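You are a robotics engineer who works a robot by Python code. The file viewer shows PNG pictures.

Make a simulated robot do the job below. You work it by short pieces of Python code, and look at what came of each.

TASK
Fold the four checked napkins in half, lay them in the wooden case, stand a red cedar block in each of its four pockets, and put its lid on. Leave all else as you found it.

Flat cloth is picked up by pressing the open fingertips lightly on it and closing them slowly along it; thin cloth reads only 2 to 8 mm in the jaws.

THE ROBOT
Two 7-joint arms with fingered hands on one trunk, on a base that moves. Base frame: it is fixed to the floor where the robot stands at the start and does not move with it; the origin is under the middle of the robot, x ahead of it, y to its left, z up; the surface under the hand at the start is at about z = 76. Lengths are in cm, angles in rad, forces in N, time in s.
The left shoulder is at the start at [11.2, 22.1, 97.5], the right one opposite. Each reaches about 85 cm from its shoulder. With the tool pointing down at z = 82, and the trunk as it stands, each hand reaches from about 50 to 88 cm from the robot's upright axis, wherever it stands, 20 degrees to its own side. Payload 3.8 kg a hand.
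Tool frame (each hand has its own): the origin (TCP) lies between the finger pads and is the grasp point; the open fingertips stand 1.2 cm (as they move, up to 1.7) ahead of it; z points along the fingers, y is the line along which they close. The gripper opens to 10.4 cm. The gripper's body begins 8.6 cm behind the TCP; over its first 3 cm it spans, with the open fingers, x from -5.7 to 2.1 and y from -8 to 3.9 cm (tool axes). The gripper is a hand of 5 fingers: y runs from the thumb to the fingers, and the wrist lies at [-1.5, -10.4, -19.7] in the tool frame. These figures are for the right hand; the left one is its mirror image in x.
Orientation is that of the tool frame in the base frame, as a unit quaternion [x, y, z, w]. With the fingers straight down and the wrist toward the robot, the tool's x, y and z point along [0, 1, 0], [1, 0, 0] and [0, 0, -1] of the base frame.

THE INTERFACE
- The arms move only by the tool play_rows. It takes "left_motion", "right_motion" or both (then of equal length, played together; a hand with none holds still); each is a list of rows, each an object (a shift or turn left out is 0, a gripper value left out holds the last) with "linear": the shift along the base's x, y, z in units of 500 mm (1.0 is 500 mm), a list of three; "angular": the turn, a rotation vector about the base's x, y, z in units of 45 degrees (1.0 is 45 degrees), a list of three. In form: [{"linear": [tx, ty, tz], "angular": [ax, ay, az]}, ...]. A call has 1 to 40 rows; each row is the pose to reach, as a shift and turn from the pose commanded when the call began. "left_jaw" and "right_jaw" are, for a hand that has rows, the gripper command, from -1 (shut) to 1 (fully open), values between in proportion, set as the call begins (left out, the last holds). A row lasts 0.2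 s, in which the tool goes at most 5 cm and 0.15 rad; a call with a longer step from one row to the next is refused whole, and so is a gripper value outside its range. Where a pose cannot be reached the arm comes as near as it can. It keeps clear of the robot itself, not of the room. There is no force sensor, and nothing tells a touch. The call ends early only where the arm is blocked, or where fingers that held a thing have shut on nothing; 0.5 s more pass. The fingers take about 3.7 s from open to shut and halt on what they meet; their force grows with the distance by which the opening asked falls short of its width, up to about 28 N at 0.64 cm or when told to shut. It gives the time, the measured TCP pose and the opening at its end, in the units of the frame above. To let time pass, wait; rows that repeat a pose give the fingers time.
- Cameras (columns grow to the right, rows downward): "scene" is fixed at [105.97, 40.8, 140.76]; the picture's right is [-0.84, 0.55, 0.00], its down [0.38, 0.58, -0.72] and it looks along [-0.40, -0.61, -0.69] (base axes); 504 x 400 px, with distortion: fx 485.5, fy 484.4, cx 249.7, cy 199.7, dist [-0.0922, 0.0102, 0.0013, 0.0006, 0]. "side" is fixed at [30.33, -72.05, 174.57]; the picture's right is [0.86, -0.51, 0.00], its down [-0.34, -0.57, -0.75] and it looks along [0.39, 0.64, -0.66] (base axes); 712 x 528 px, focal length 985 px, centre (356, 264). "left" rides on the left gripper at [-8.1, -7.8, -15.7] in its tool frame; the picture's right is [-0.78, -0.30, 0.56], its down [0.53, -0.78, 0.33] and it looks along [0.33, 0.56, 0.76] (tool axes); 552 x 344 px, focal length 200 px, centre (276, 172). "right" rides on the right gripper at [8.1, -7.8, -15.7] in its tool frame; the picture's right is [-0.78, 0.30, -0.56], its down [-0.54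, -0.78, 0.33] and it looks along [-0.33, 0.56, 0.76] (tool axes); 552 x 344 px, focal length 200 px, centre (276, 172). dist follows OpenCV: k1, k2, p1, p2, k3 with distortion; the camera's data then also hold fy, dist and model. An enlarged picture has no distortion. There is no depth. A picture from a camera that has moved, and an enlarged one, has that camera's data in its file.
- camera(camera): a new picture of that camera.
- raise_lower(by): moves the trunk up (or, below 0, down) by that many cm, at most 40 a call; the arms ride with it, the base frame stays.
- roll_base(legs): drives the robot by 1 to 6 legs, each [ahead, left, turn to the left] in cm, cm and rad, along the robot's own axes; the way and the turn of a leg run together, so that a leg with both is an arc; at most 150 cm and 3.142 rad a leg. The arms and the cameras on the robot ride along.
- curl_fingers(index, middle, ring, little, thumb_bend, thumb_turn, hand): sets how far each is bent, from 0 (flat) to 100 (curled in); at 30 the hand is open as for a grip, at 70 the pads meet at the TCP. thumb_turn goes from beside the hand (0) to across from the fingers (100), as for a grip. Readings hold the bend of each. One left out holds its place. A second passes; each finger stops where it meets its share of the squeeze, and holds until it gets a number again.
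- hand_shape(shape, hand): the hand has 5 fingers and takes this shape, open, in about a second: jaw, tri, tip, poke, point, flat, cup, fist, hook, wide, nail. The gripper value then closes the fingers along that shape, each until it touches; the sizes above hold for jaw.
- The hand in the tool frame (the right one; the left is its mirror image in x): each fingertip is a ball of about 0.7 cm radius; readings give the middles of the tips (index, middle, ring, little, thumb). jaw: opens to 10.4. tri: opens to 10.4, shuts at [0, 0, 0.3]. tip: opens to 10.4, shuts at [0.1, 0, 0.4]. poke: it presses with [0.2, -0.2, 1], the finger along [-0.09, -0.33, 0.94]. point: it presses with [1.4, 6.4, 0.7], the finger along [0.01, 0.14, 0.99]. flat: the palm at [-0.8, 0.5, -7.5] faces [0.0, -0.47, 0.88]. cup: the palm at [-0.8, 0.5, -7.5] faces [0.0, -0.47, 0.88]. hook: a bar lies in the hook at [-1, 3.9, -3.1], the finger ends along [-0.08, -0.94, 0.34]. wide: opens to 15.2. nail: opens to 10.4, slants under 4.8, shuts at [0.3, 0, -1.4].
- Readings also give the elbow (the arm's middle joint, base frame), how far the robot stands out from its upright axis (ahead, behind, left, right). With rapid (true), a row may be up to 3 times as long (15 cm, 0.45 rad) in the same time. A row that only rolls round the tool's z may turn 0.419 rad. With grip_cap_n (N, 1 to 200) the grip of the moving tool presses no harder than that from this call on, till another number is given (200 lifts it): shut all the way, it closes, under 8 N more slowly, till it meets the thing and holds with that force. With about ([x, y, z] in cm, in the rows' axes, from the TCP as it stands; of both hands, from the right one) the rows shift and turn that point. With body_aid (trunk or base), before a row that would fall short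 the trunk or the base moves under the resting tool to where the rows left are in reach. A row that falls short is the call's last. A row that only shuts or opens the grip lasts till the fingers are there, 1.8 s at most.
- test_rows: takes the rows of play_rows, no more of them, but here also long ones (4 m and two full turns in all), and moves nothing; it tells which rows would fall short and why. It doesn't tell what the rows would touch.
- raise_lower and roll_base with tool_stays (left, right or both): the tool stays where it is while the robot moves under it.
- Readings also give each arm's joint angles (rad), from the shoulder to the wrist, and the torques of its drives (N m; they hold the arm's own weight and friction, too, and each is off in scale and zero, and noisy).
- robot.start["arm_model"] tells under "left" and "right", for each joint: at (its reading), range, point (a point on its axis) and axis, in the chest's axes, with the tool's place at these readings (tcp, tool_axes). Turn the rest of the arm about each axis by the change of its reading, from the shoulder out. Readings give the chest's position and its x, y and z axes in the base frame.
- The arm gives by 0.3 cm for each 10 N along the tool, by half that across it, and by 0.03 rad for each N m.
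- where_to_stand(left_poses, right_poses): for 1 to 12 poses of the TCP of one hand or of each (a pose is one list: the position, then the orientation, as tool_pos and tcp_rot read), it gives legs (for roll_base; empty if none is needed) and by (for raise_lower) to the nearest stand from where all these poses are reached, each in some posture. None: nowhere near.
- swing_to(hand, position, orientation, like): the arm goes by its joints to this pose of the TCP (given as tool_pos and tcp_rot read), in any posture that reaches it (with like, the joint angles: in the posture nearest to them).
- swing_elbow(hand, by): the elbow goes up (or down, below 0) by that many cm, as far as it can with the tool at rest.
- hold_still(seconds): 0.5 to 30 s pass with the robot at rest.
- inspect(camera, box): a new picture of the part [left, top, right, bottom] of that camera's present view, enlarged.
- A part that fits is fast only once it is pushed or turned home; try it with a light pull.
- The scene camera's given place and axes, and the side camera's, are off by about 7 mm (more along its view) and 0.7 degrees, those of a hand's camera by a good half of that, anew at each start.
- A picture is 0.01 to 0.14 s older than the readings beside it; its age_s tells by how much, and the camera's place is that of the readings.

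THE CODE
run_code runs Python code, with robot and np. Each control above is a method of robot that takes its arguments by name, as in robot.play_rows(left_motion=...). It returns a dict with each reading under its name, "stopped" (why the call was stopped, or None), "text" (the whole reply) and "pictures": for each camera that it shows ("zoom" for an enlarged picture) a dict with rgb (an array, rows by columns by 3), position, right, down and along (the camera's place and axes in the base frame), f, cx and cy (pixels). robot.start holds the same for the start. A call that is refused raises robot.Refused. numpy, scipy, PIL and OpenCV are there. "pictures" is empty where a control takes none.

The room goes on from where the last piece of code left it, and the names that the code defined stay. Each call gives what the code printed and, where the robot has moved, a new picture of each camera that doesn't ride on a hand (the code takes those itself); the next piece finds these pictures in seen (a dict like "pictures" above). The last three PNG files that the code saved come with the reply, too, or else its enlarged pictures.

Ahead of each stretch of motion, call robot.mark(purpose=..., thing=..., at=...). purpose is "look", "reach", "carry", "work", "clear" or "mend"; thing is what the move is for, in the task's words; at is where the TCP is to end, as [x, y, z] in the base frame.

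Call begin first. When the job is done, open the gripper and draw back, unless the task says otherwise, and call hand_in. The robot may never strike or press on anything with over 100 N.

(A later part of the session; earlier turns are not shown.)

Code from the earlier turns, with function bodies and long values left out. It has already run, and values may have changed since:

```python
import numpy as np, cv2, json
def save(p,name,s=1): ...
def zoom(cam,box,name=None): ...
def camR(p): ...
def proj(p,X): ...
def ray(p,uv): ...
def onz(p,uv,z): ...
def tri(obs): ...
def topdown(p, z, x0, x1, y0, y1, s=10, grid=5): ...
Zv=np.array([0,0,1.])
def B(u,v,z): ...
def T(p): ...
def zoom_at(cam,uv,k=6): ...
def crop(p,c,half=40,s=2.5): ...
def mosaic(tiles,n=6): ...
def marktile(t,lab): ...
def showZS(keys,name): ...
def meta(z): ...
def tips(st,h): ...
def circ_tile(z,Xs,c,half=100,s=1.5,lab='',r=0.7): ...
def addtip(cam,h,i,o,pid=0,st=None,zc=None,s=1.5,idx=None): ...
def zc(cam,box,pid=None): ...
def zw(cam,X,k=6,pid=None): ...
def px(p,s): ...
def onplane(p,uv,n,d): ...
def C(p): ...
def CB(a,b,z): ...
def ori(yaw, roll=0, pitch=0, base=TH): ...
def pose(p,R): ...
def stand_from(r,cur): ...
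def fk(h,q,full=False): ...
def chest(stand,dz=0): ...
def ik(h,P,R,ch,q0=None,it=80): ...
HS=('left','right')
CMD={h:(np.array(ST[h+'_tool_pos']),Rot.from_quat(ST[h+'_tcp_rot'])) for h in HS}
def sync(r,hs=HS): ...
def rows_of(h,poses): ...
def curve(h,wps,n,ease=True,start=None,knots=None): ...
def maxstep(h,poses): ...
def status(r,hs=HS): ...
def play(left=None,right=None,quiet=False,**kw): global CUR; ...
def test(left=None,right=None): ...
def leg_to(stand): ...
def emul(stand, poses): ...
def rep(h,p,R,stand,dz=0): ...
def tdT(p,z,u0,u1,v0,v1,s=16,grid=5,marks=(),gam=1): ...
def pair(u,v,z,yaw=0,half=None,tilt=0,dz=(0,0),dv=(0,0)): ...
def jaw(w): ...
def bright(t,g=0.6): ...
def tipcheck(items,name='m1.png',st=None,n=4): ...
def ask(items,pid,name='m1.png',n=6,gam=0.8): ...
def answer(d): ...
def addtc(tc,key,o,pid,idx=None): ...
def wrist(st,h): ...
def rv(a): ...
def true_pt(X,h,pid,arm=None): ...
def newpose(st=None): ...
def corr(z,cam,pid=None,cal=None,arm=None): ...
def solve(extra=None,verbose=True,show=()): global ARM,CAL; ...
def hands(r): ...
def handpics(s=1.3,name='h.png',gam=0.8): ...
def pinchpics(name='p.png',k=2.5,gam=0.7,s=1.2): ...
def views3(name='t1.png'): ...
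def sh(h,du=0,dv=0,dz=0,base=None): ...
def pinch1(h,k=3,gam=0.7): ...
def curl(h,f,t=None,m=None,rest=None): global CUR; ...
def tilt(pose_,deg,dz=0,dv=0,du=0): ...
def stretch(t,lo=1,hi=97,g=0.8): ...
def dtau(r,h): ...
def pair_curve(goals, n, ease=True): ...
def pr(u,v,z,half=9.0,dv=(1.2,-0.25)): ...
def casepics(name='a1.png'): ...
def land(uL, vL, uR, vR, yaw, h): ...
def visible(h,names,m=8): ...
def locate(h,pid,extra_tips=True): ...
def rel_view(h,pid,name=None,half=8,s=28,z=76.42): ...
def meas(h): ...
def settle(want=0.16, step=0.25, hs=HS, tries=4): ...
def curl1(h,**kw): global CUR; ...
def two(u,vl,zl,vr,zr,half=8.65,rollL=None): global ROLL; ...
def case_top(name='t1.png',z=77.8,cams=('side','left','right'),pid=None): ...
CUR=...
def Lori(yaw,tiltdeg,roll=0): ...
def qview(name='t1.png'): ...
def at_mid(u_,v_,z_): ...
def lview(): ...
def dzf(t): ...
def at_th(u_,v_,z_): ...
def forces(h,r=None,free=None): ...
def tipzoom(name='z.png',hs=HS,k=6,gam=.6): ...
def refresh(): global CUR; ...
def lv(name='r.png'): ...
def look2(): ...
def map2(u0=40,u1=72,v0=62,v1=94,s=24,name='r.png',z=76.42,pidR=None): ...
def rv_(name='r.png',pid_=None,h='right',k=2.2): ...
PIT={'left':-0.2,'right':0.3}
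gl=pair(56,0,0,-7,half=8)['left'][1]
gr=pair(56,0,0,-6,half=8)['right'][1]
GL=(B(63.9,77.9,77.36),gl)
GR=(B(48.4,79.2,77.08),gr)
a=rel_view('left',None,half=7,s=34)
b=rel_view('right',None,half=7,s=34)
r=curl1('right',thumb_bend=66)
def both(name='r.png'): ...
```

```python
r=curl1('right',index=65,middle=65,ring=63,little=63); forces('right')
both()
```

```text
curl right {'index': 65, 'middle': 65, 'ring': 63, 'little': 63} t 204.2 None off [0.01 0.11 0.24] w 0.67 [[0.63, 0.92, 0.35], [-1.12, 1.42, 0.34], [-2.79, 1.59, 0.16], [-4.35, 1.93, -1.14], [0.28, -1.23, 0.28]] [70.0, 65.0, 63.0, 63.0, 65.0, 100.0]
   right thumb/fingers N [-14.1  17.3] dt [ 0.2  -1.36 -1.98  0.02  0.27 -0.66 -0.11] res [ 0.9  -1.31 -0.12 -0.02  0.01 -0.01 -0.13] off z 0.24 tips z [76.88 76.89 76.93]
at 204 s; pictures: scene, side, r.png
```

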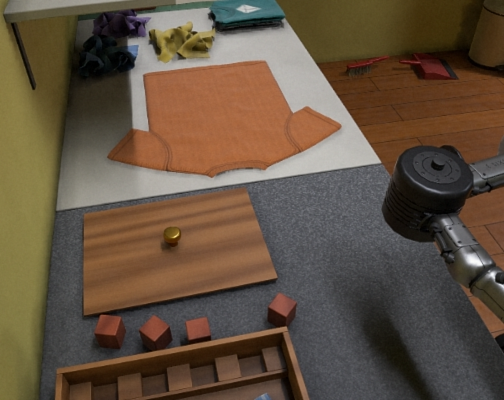

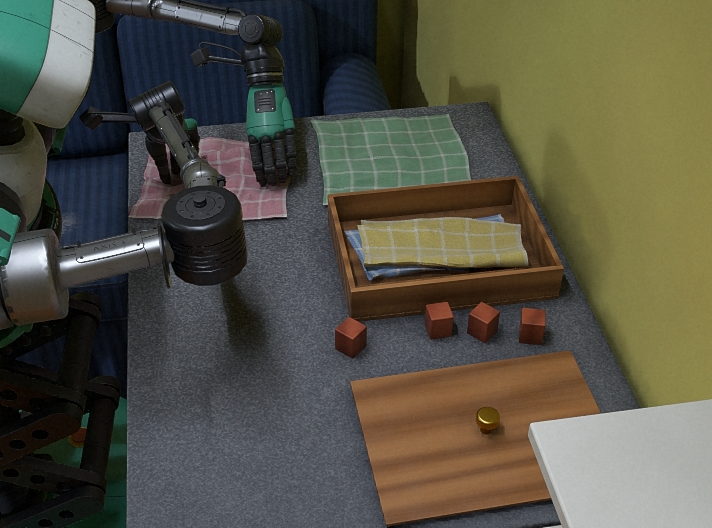

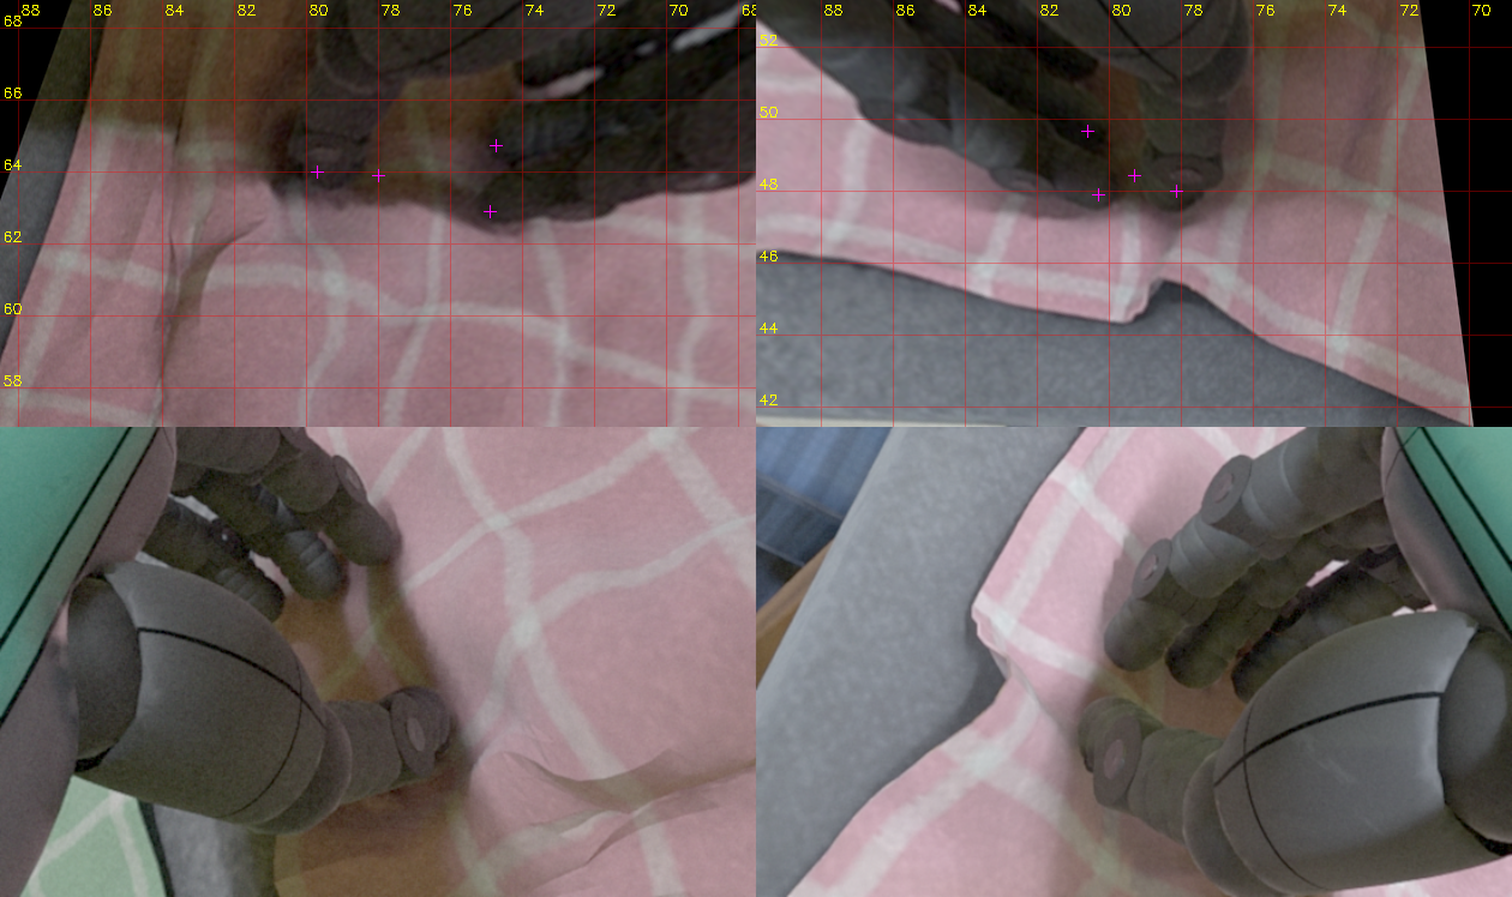

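```python
PIT['right']=-0.1
gr=pair(56,0,0,-6,half=8)['right'][1]
GR=(B(48.2,78.5,77.0),gr)
robot.mark(purpose='mend',thing='pink napkin',at=list(GR[0]))
r=play([sh('left',dz=.9),sh('left',dz=1.6)],[sh('right',dz=.9),(GR[0]+1.7*Zv,gr)],quiet=True)
r=curl('right',31,50); FREE=CUR
print(np.round(T(tips(CUR,'right')),2).tolist())
both()
```

```text
curl right 31 t 206.5 None off [0.02 0.1  0.05] w 7.13 [[0.59, 5.25, 0.47], [-1.17, 5.72, 0.37], [-2.7, 5.79, -0.02], [-4.22, 5.09, -1.59], [0.12, -3.49, 0.31]] [35.0, 31.0, 31.0, 37.0, 48.0, 99.0] [10.87, 0.51, 8.79, -0.29, -0.28, 0.75, -0.06]
[[48.19, 83.89, 78.28], [49.99, 84.17, 78.37], [51.52, 84.07, 78.75], [52.96, 83.22, 80.32], [47.72, 75.15, 78.44]]
at 206 s; pictures: scene, side, r.png
```

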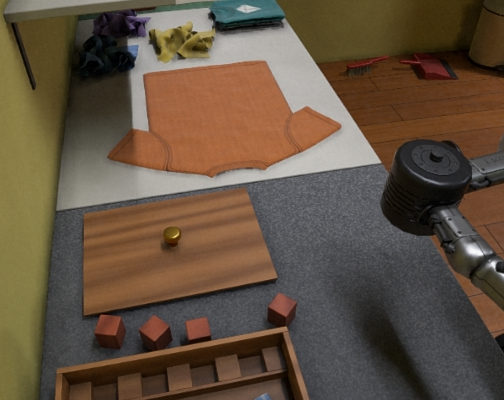

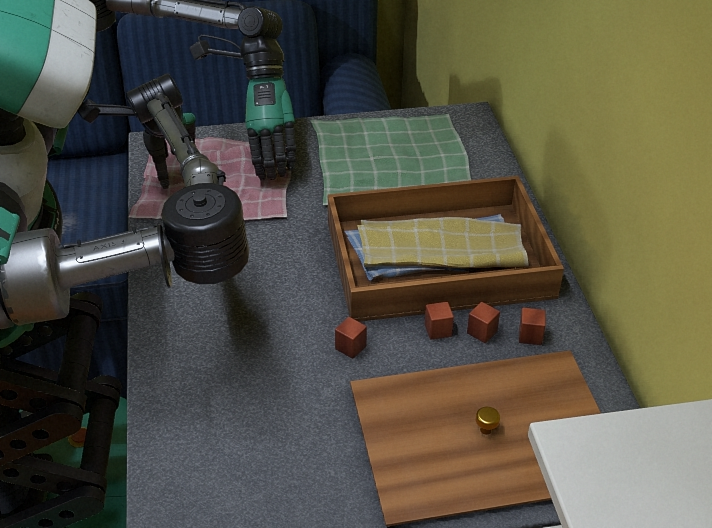

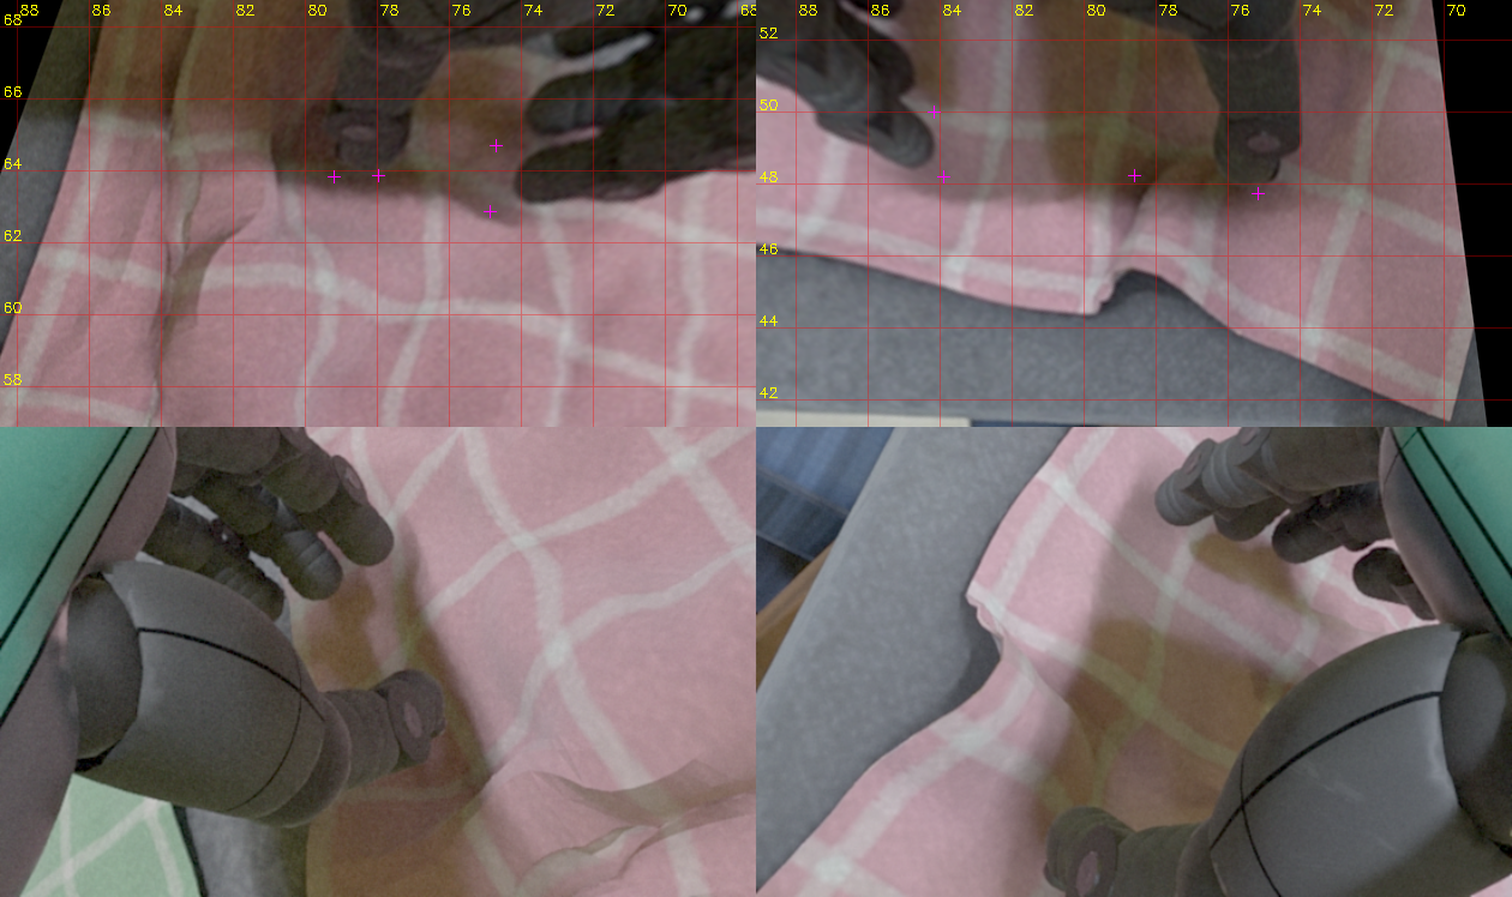

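```python
r=play(None,curve('right',[(GR[0]+B(0,0.1,0.03),gr)],3),quiet=True); forces('right'); print(r['right_fingertips'])
r=curl1('right',index=52,middle=52,ring=52,little=52); forces('right')
def one(h,name='r.png'):
    a=rel_view(h,None,half=7,s=32); p1=pinch1(h,3.0,.55)
    save(np.hstack([a,cv2.resize(p1,(int(p1.shape[1]*a.shape[0]/p1.shape[0]),a.shape[0]))]),name,1.25)
one('right')
```

```text
right thumb/fingers N [1.8 1.2] dt [-0.78 -0.39 -1.38  0.17  0.1  -0.3   0.  ] res [-0.2  -0.36  0.03  0.15  0.04  0.01  0.03] off z 0.16 tips z [76.91 76.73 76.88]
[[0.57, 5.74, 0.3], [-1.1, 5.78, 0.48], [-2.7, 5.79, -0.02], [-4.35, 5.54, -1.84], [0.02, -3.37, 0.3]]
curl right {'index': 52, 'middle': 52, 'ring': 52, 'little': 52} t 208.9 None off [-0.01  0.26  0.25] w 6.1 [[0.63, 4.09, 0.59], [-1.15, 3.24, 0.33], [-2.8, 3.08, -0.03], [-4.26, 3.56, -1.23], [0.02, -3.37, 0.3]] [43.0, 50.0, 52.0, 50.0, 49.0, 99.0]
   right thumb/fingers N [-8.8 13.7] dt [-0.96  0.84 -2.96  0.39  0.3  -1.26 -0.08] res [-0.    0.91  0.09  0.33 -0.09 -0.04 -0.06] off z 0.25 tips z [76.73 76.98 76.95]
at 209 s; pictures: scene, side, r.png
```

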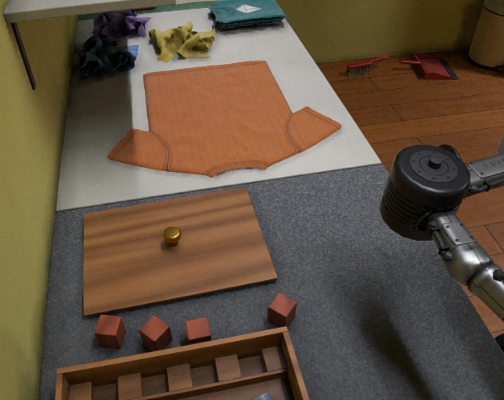

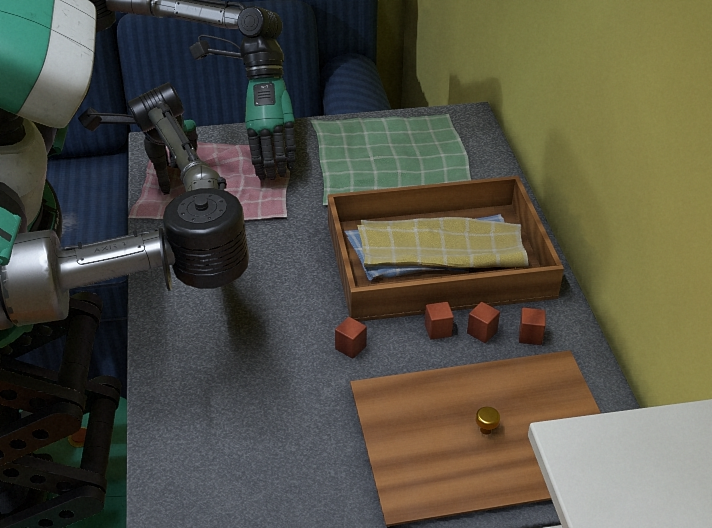

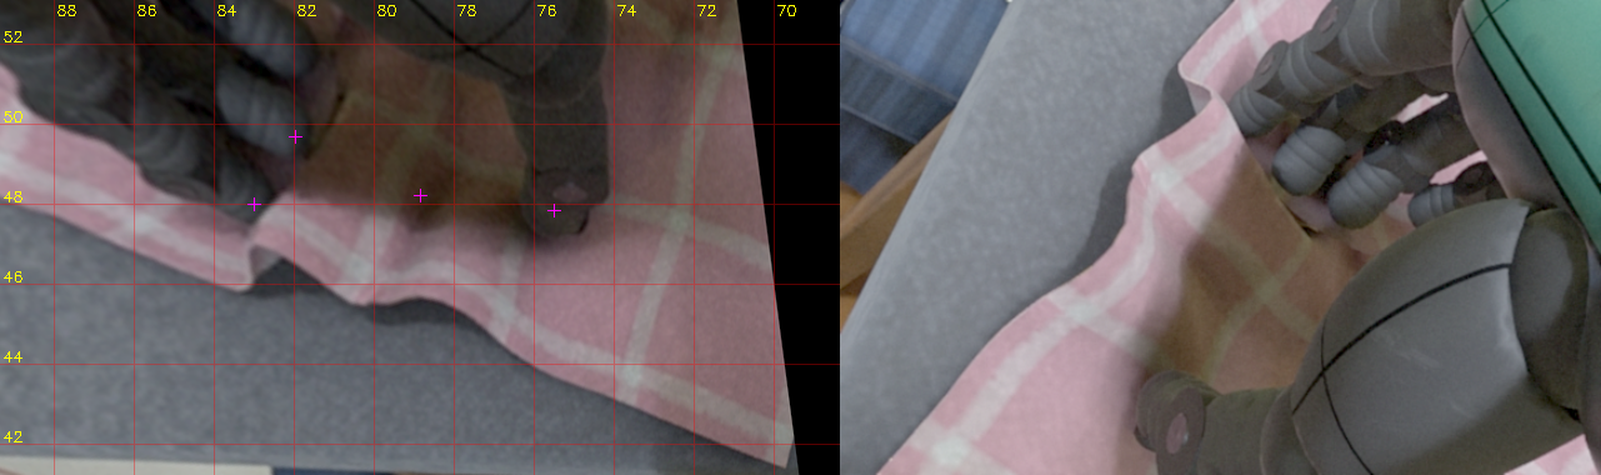

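```python
r=play(None,[sh('right',dz=0.1)],quiet=True); forces('right'); print(r['right_fingertips'])
r=curl1('right',index=64,middle=64,ring=63,little=63); forces('right')
one('right')
```

```text
right thumb/fingers N [-8.6 10.9] dt [ 0.24  0.02 -1.74 -0.37  0.13 -0.86 -0.07] res [ 0.7   0.06 -0.06 -0.4  -0.14 -0.06 -0.07] off z 0.11 tips z [76.9  76.84 76.92]
[[0.59, 3.11, 0.36], [-1.17, 3.17, 0.41], [-2.8, 3.08, -0.03], [-4.2, 3.29, -1.24], [0.02, -3.37, 0.3]]
curl right {'index': 64, 'middle': 64, 'ring': 63, 'little': 63} t 210.7 None off [0.04 0.22 0.16] w 3.5 [[0.56, 1.49, 0.45], [-1.07, 1.81, 0.48], [-2.81, 1.69, 0.0], [-4.29, 1.94, -1.14], [0.02, -3.37, 0.3]] [63.0, 61.0, 63.0, 63.0, 54.0, 100.0]
   right thumb/fingers N [-12.9  16. ] dt [-0.35 -0.22 -2.21  0.18  0.32 -0.94 -0.02] res [ 0.29 -0.17 -0.07  0.13 -0.    0.   -0.02] off z 0.16 tips z [76.85 76.82 76.97]
at 211 s; pictures: scene, side, r.png
```

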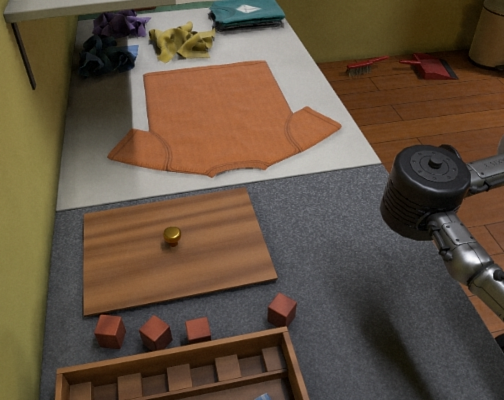

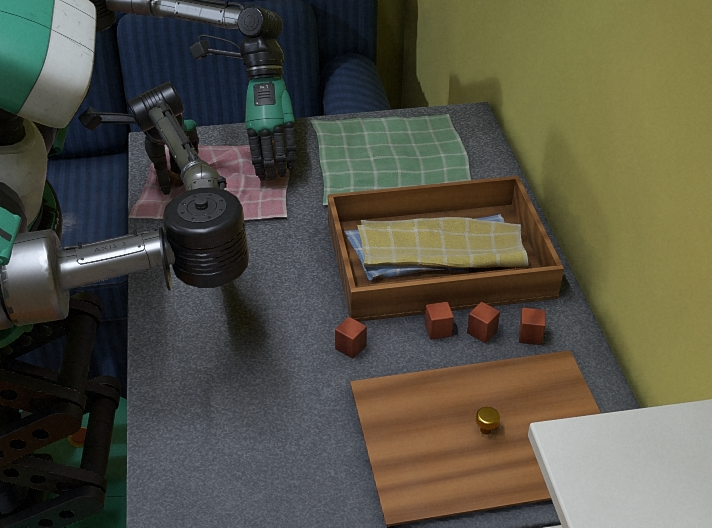

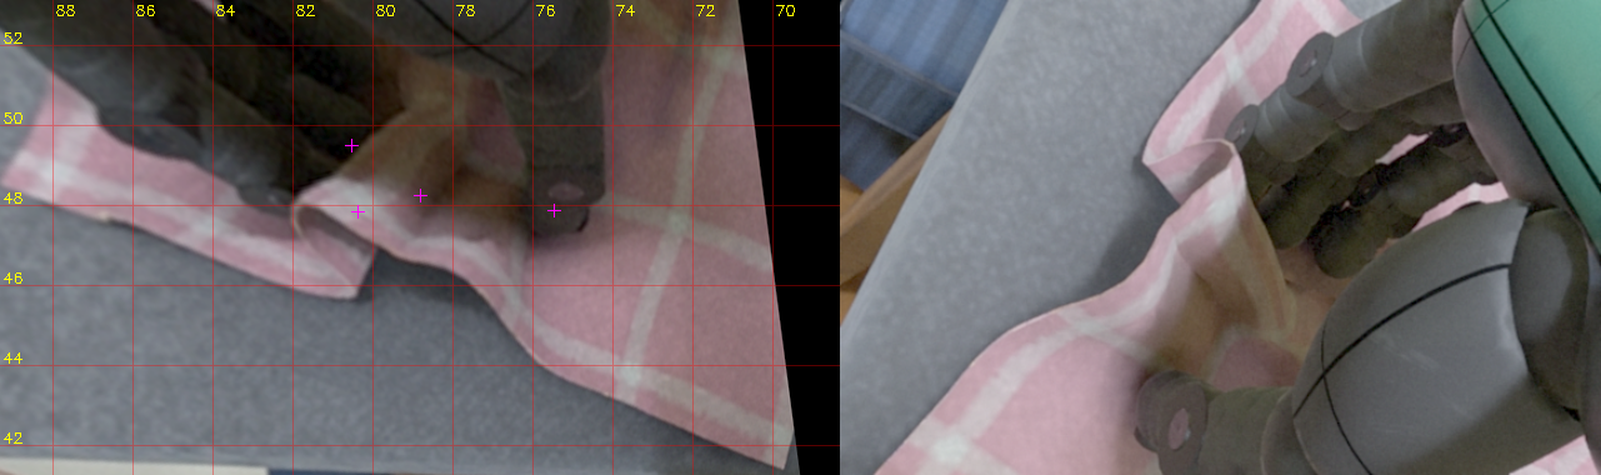

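```python
r=play(None,[tilt(CMD['right'],1.3,dz=-0.04)],quiet=True); forces('right')
r=curl1('right',thumb_bend=66); forces('right')
one('right')
```

```text
right thumb/fingers N [-3.4  6.9] dt [-0.73  0.47 -1.82  0.62  0.14 -0.57  0.  ] res [-0.05  0.5   0.02  0.59 -0.02 -0.01  0.02] off z 0.15 tips z [76.82 76.83 76.87]
curl right {'thumb_bend': 66} t 212.4 None off [ 0.04 -0.07  0.25] w 2.07 [[0.56, 1.49, 0.45], [-1.07, 1.51, 0.41], [-2.81, 1.69, 0.0], [-4.29, 1.94, -1.14], [0.14, -1.97, 0.37]] [63.0, 64.0, 63.0, 63.0, 64.0, 100.0]
   right thumb/fingers N [ 24.3 -18.8] dt [-0.85 -1.5  -2.01 -0.17 -0.08  0.2   0.01] res [ 0.12 -1.46 -0.24 -0.19  0.13  0.09  0.11] off z 0.25 tips z [76.91 76.95 76.94]
at 212 s; pictures: scene, side, r.png
```

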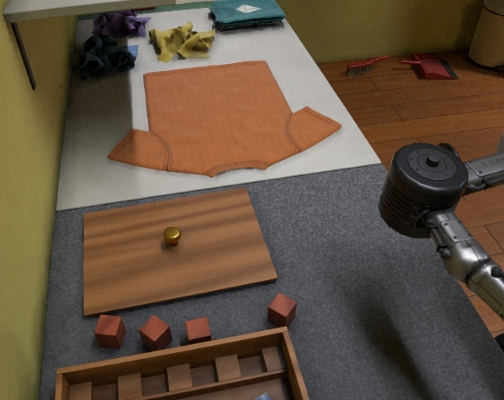

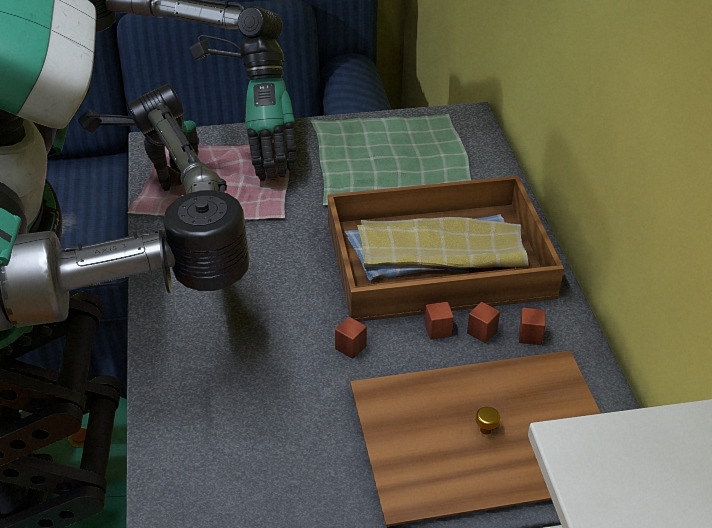

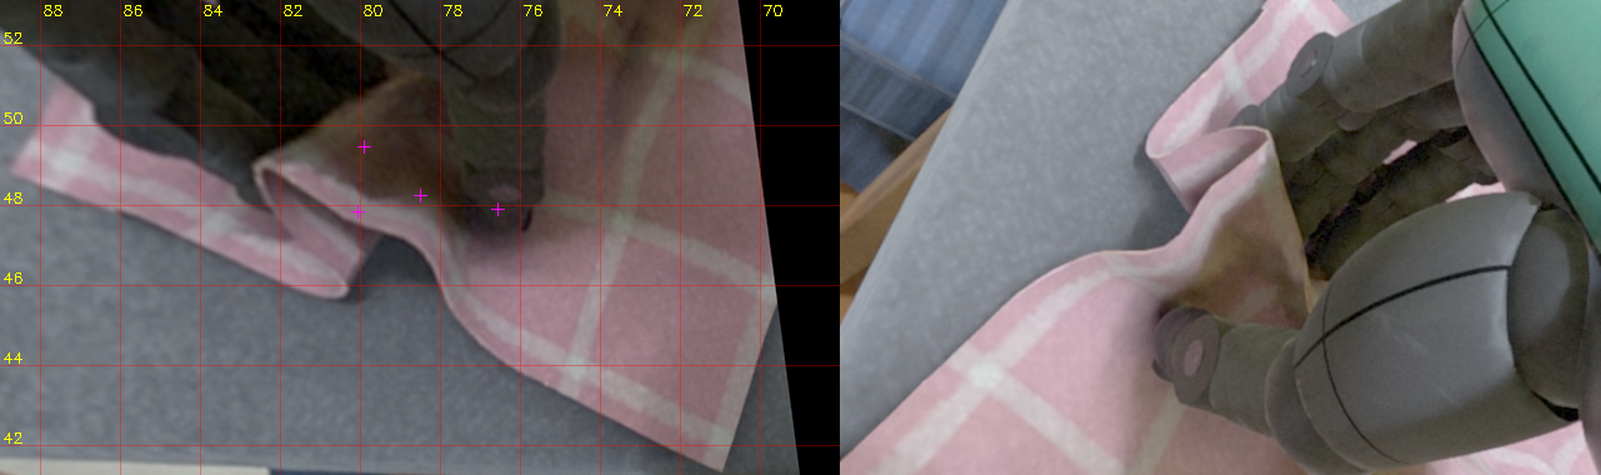

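```python
r=play(None,[sh('right',dz=0.17)],quiet=True)
r=curl('right',73,74,m=70,rest=66); forces('right')
both(); map2(name='s.png')
```

```text
curl right 73 t 213.9 None off [0.1  0.08 0.1 ] w 0.0 [[0.64, 0.82, 0.3], [-1.1, 0.85, 0.55], [-2.8, 1.25, -0.03], [-4.26, 1.47, -1.2], [0.44, -0.72, 0.21]] [70.0, 68.0, 66.0, 66.0, 68.0, 100.0] [10.7, 0.76, 7.73, 0.17, -0.11, 0.38, -0.06]
   right thumb/fingers N [-11.  13.] dt [-0.17  0.25 -1.06  0.46  0.17 -0.37  0.  ] res [ 0.28  0.27  0.02  0.44 -0.01 -0.02 -0.03] off z 0.1 tips z [77.07 76.83 77.14]
Traceback (most recent call last):
  File "code119", line 3, in <module>
    both(); map2(name='s.png')
    ~~~~^^
  File "code113", line 5, in both
    a=rel_view('left',None,half=7,s=30); b=rel_view('right',None,half=7,s=30); top=np.hstack([a,b])
                                                                                   ~~~~~~~~~^^^^^^^
ValueError: all the input array dimensions except for the concatenation axis must match exactly, but along dimension 0, the array at index 0 has size 357 and the array at index 1 has size 356
at 214 s; pictures: scene, side, 804_zoom.png, 806_zoom.png
```

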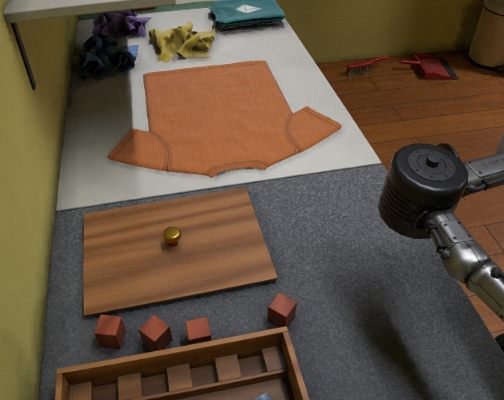

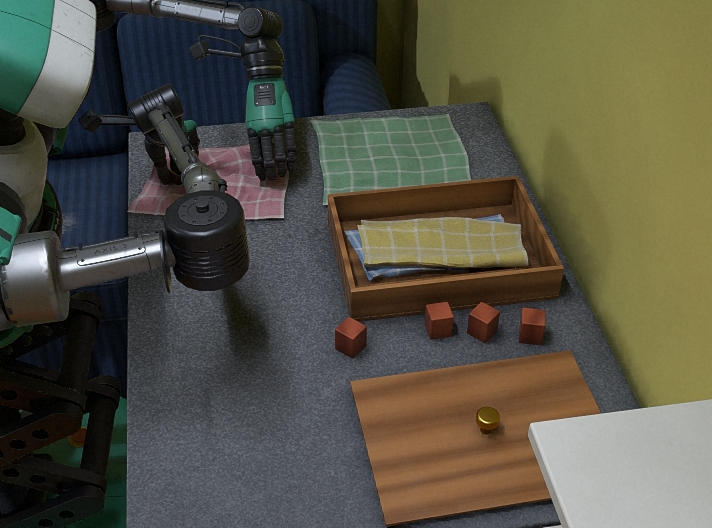

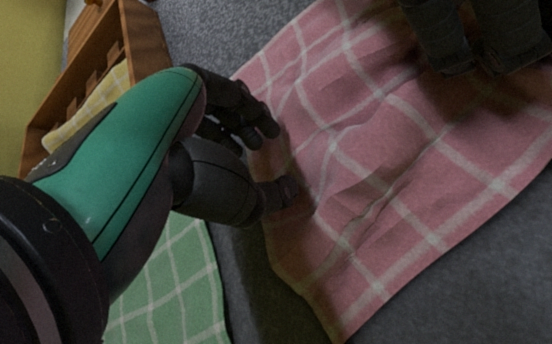

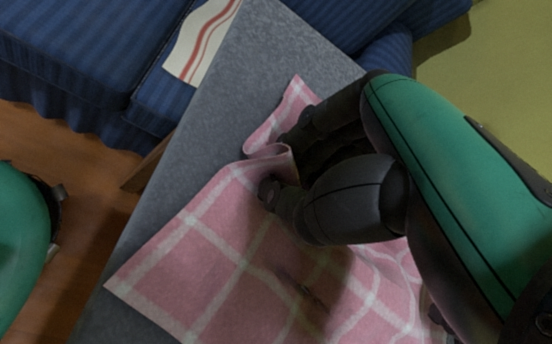

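```python
def both(name='r.png'):
    a=rel_view('left',None,half=7,s=30); b=rel_view('right',None,half=7,s=30); n=min(a.shape[0],b.shape[0]); top=np.hstack([a[:n],b[:n]])
    bot=np.hstack([pinch1(h,3.2,.55) for h in HS]); bot=cv2.resize(bot,(top.shape[1],int(bot.shape[0]*top.shape[1]/bot.shape[1])))
    save(np.vstack([top,bot]),name,1.2)
both(); map2(name='s.png'); print(np.round(T(tips(CUR,'left')),2).tolist())
```

```text
[[62.84, 74.84, 78.46], [64.68, 74.67, 78.48], [66.12, 74.48, 79.11], [67.47, 74.08, 80.41], [63.81, 79.15, 78.59]]
at 214 s; pictures: r.png, s.png
```

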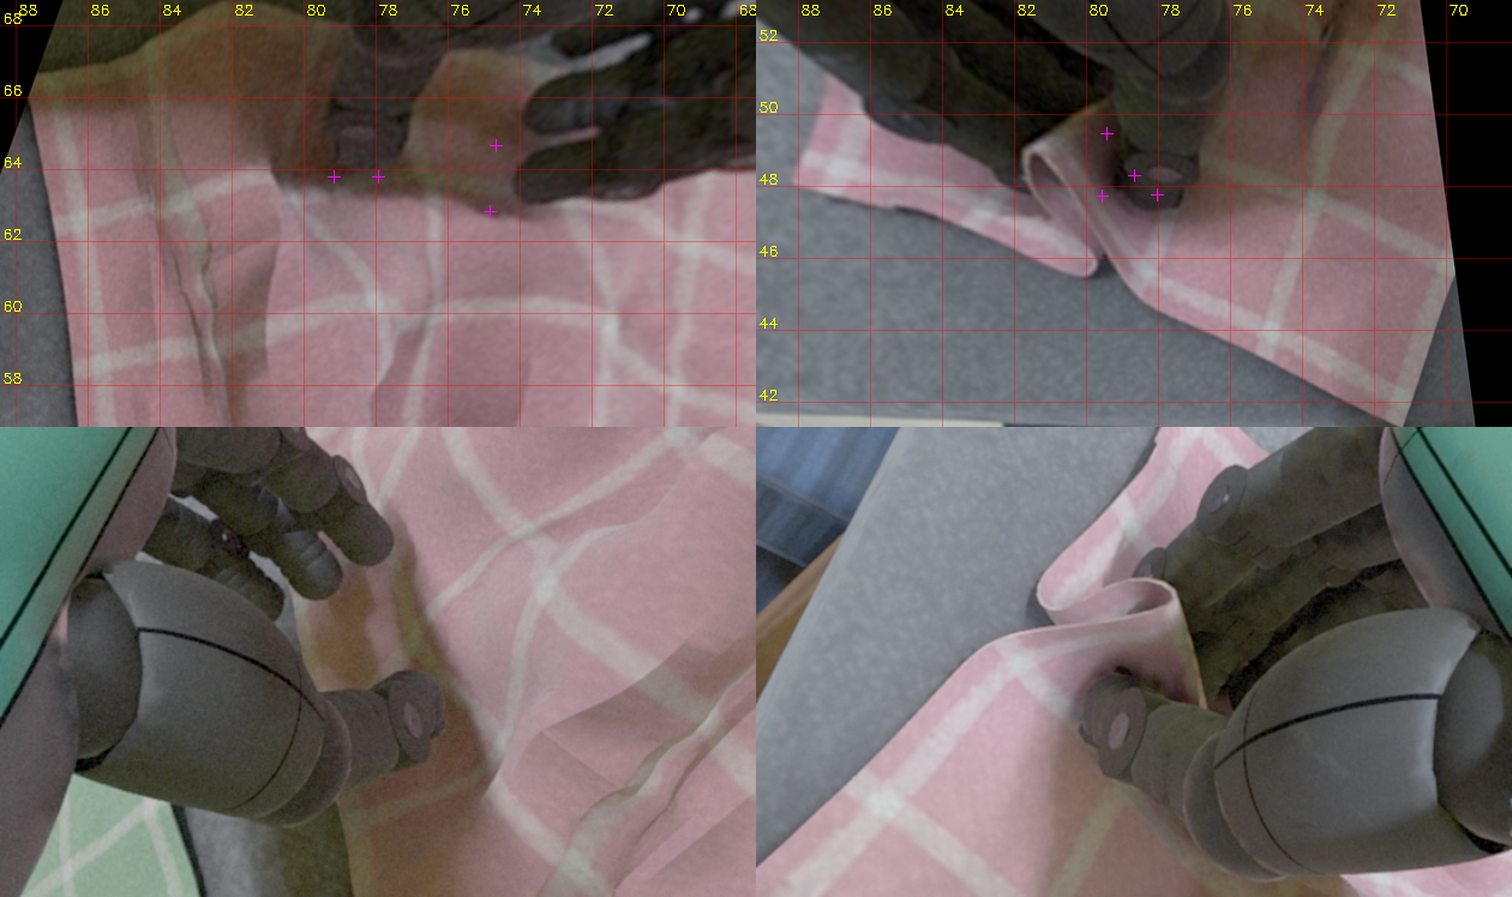

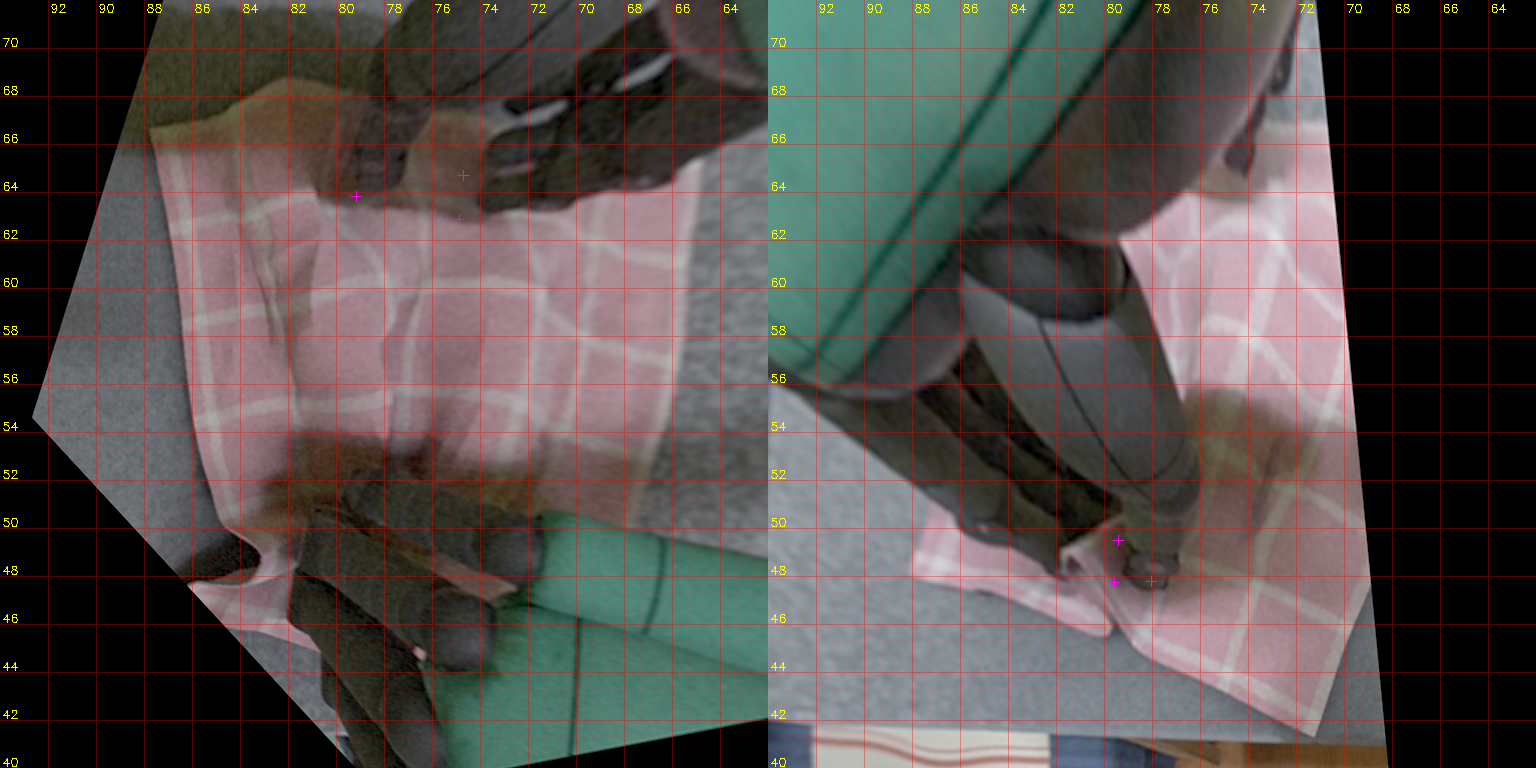

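```python
r=curl('left',31,50)
FREE=dict(FREE); FREE['left_joint torques']=CUR['left_joint torques']
PIT['left']=0.0; gl=pair(56,0,0,-7,half=8)['left'][1]
GL=(B(64.3,77.9,77.38),gl)
r=play(curve('left',[GL],4),None,quiet=True); forces('left'); print(r['left_fingertips']); print(np.round(T(tips(CUR,'left')),2).tolist())
one('left')
```

```text
curl left 31 t 215.3 None off [-0.06  0.04 -0.1 ] w 7.11 [[-0.55, 5.12, 0.46], [1.17, 5.83, 0.46], [2.71, 5.82, -0.06], [4.27, 5.39, -1.69], [0.03, -3.41, 0.29]] [34.0, 31.0, 31.0, 34.0, 46.0, 100.0] [8.35, 5.03, 6.69, 1.14, 0.88, 0.55, -0.11]
   left thumb/fingers N [3.7 0.6] dt [-1.57  0.57 -1.5  -0.28 -0.34 -0.06 -0.04] res [-0.08  0.72 -0.03 -0.24 -0.03  0.09 -0.02] off z 0.09 tips z [77.19 77.12 77.1 ]
[[-0.68, 5.65, 0.26], [1.17, 5.83, 0.46], [2.71, 5.82, -0.06], [4.27, 5.56, -1.92], [-0.01, -3.31, 0.35]]
[[62.92, 72.4, 77.19], [64.74, 71.99, 77.12], [66.23, 71.83, 77.76], [67.68, 71.92, 79.72], [64.67, 81.21, 77.1]]
at 217 s; pictures: scene, side, r.png
```

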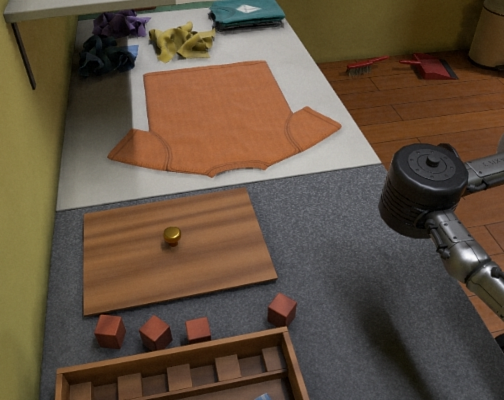

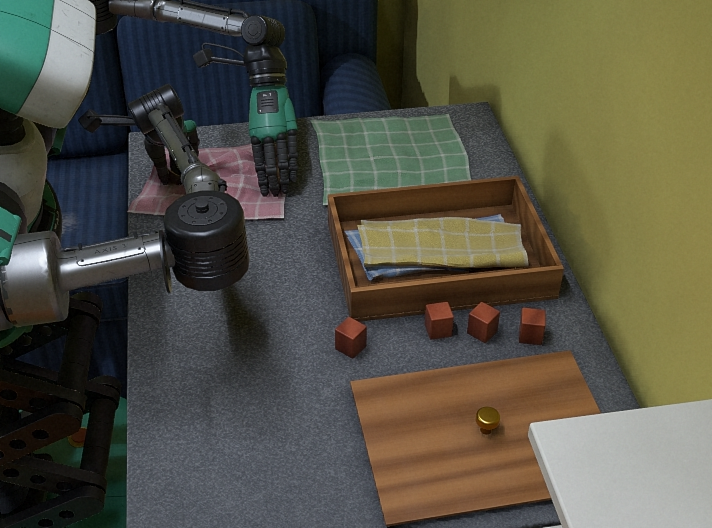

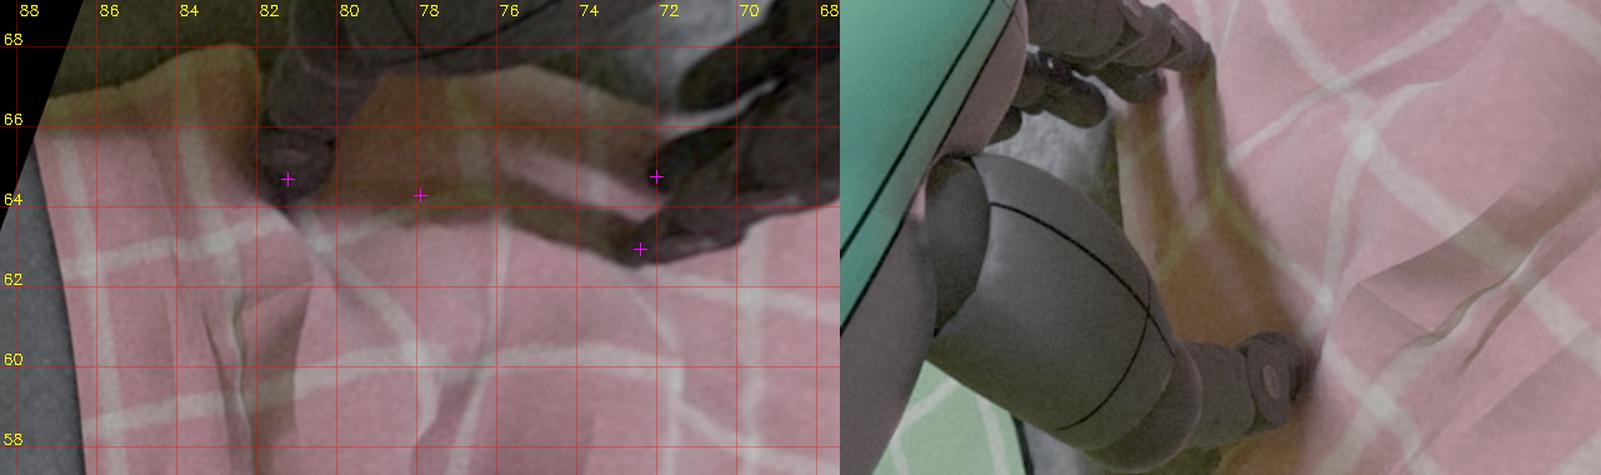

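```python
PIT['left']=0.7; gl=pair(56,0,0,-7,half=8)['left'][1]
GL=(B(64.3,78.65,77.40),gl)
r=play([sh('left',dz=.9),(GL[0]+1.3*Zv,gl),(GL[0]+.7*Zv,gl),(GL[0]+.1*Zv,gl),GL],None,quiet=True); forces('left'); print(np.round(T(tips(CUR,'left')),2).tolist())
r=curl1('left',index=52,middle=52,ring=52,little=52); forces('left')
one('left')
```

```text
left thumb/fingers N [3.3 0.8] dt [-1.53  0.49 -1.44 -0.21 -0.37  0.01 -0.03] res [-0.08  0.65 -0.02 -0.17 -0.06  0.15 -0.01] off z 0.09 tips z [77.13 77.07 77.24]
[[62.93, 73.1, 77.13], [64.75, 72.7, 77.07], [66.24, 72.52, 77.71], [67.67, 72.59, 79.68], [64.7, 82.02, 77.24]]
curl left {'index': 52, 'middle': 52, 'ring': 52, 'little': 52} t 219.2 None off [-0.01 -0.05  0.09] w 7.13 [[-0.62, 5.2, 0.52], [1.16, 3.06, 0.39], [2.78, 3.05, 0.08], [4.23, 3.24, -1.21], [-0.02, -3.42, 0.28]] [34.0, 52.0, 52.0, 52.0, 48.0, 100.0]
   left thumb/fingers N [-5.6  8.7] dt [-0.97  0.26 -1.21 -0.07 -0.72 -0.44 -0.06] res [ 0.13  0.08 -0.09 -0.05  0.04 -0.08 -0.02] off z 0.09 tips z [76.89 77.17 77.23]
at 219 s; pictures: scene, side, r.png
```

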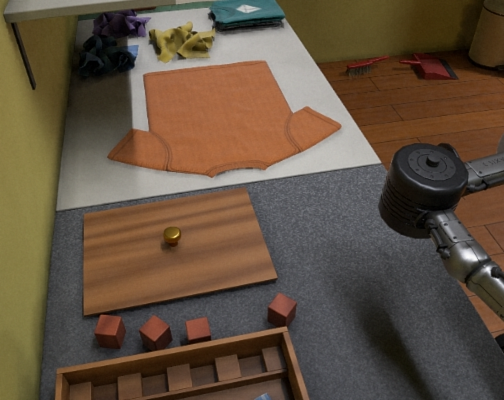

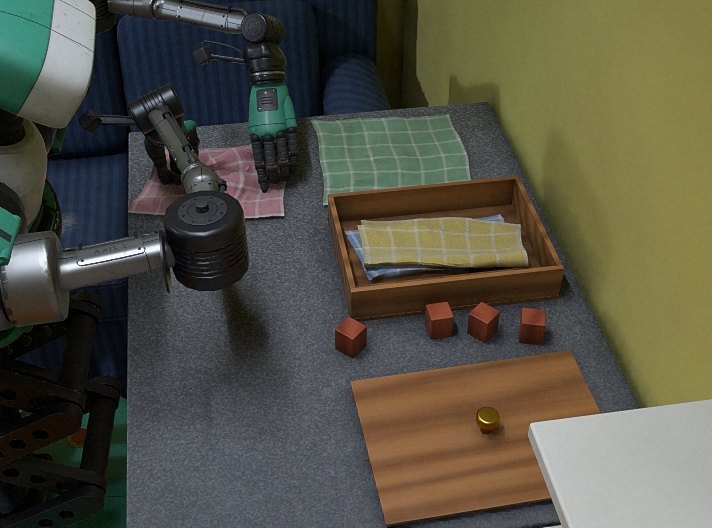

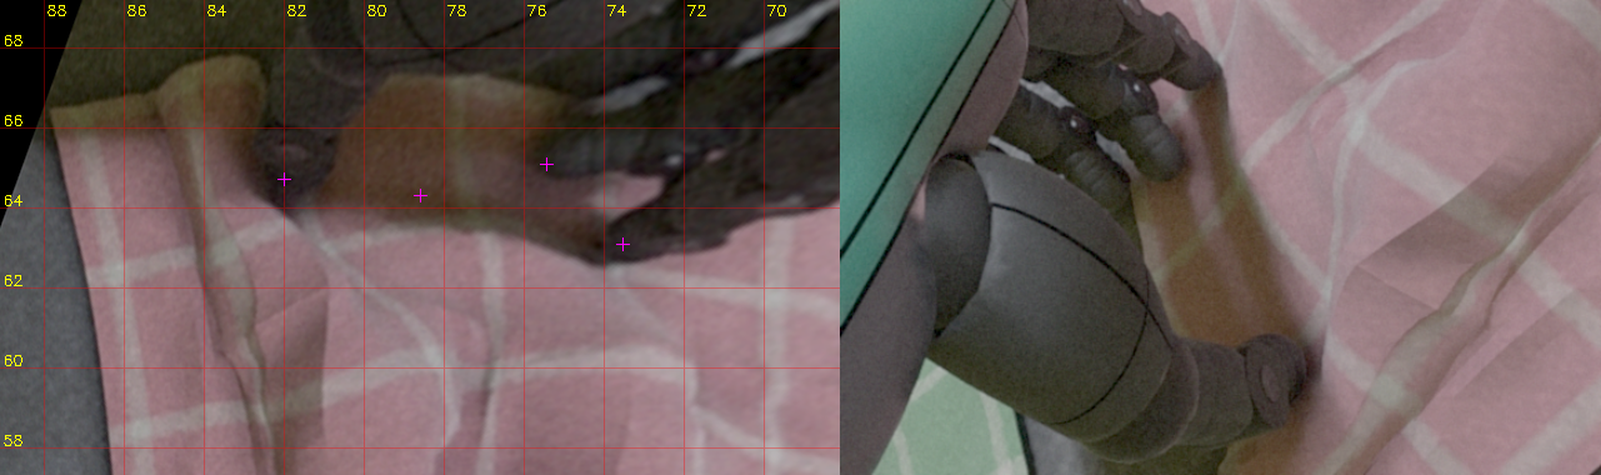

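```python
r=play([sh('left',dz=.1)]*2,None,quiet=True); forces('left'); print(r['left_fingertips'],r['left_bend'])
one('left')
```

```text
left thumb/fingers N [-12.2  15.8] dt [-1.4   1.58 -1.42 -0.75 -1.16 -0.57 -0.11] res [-0.1   1.2  -0.08 -0.73  0.02  0.01 -0.06] off z 0.1 tips z [76.95 77.29 77.33]
[[-0.6, 4.16, 0.59], [1.16, 3.06, 0.39], [2.78, 3.05, 0.08], [4.23, 3.24, -1.21], [-0.02, -3.42, 0.28]] [43.0, 52.0, 52.0, 52.0, 49.0, 100.0]
at 220 s; pictures: scene, side, r.png
```

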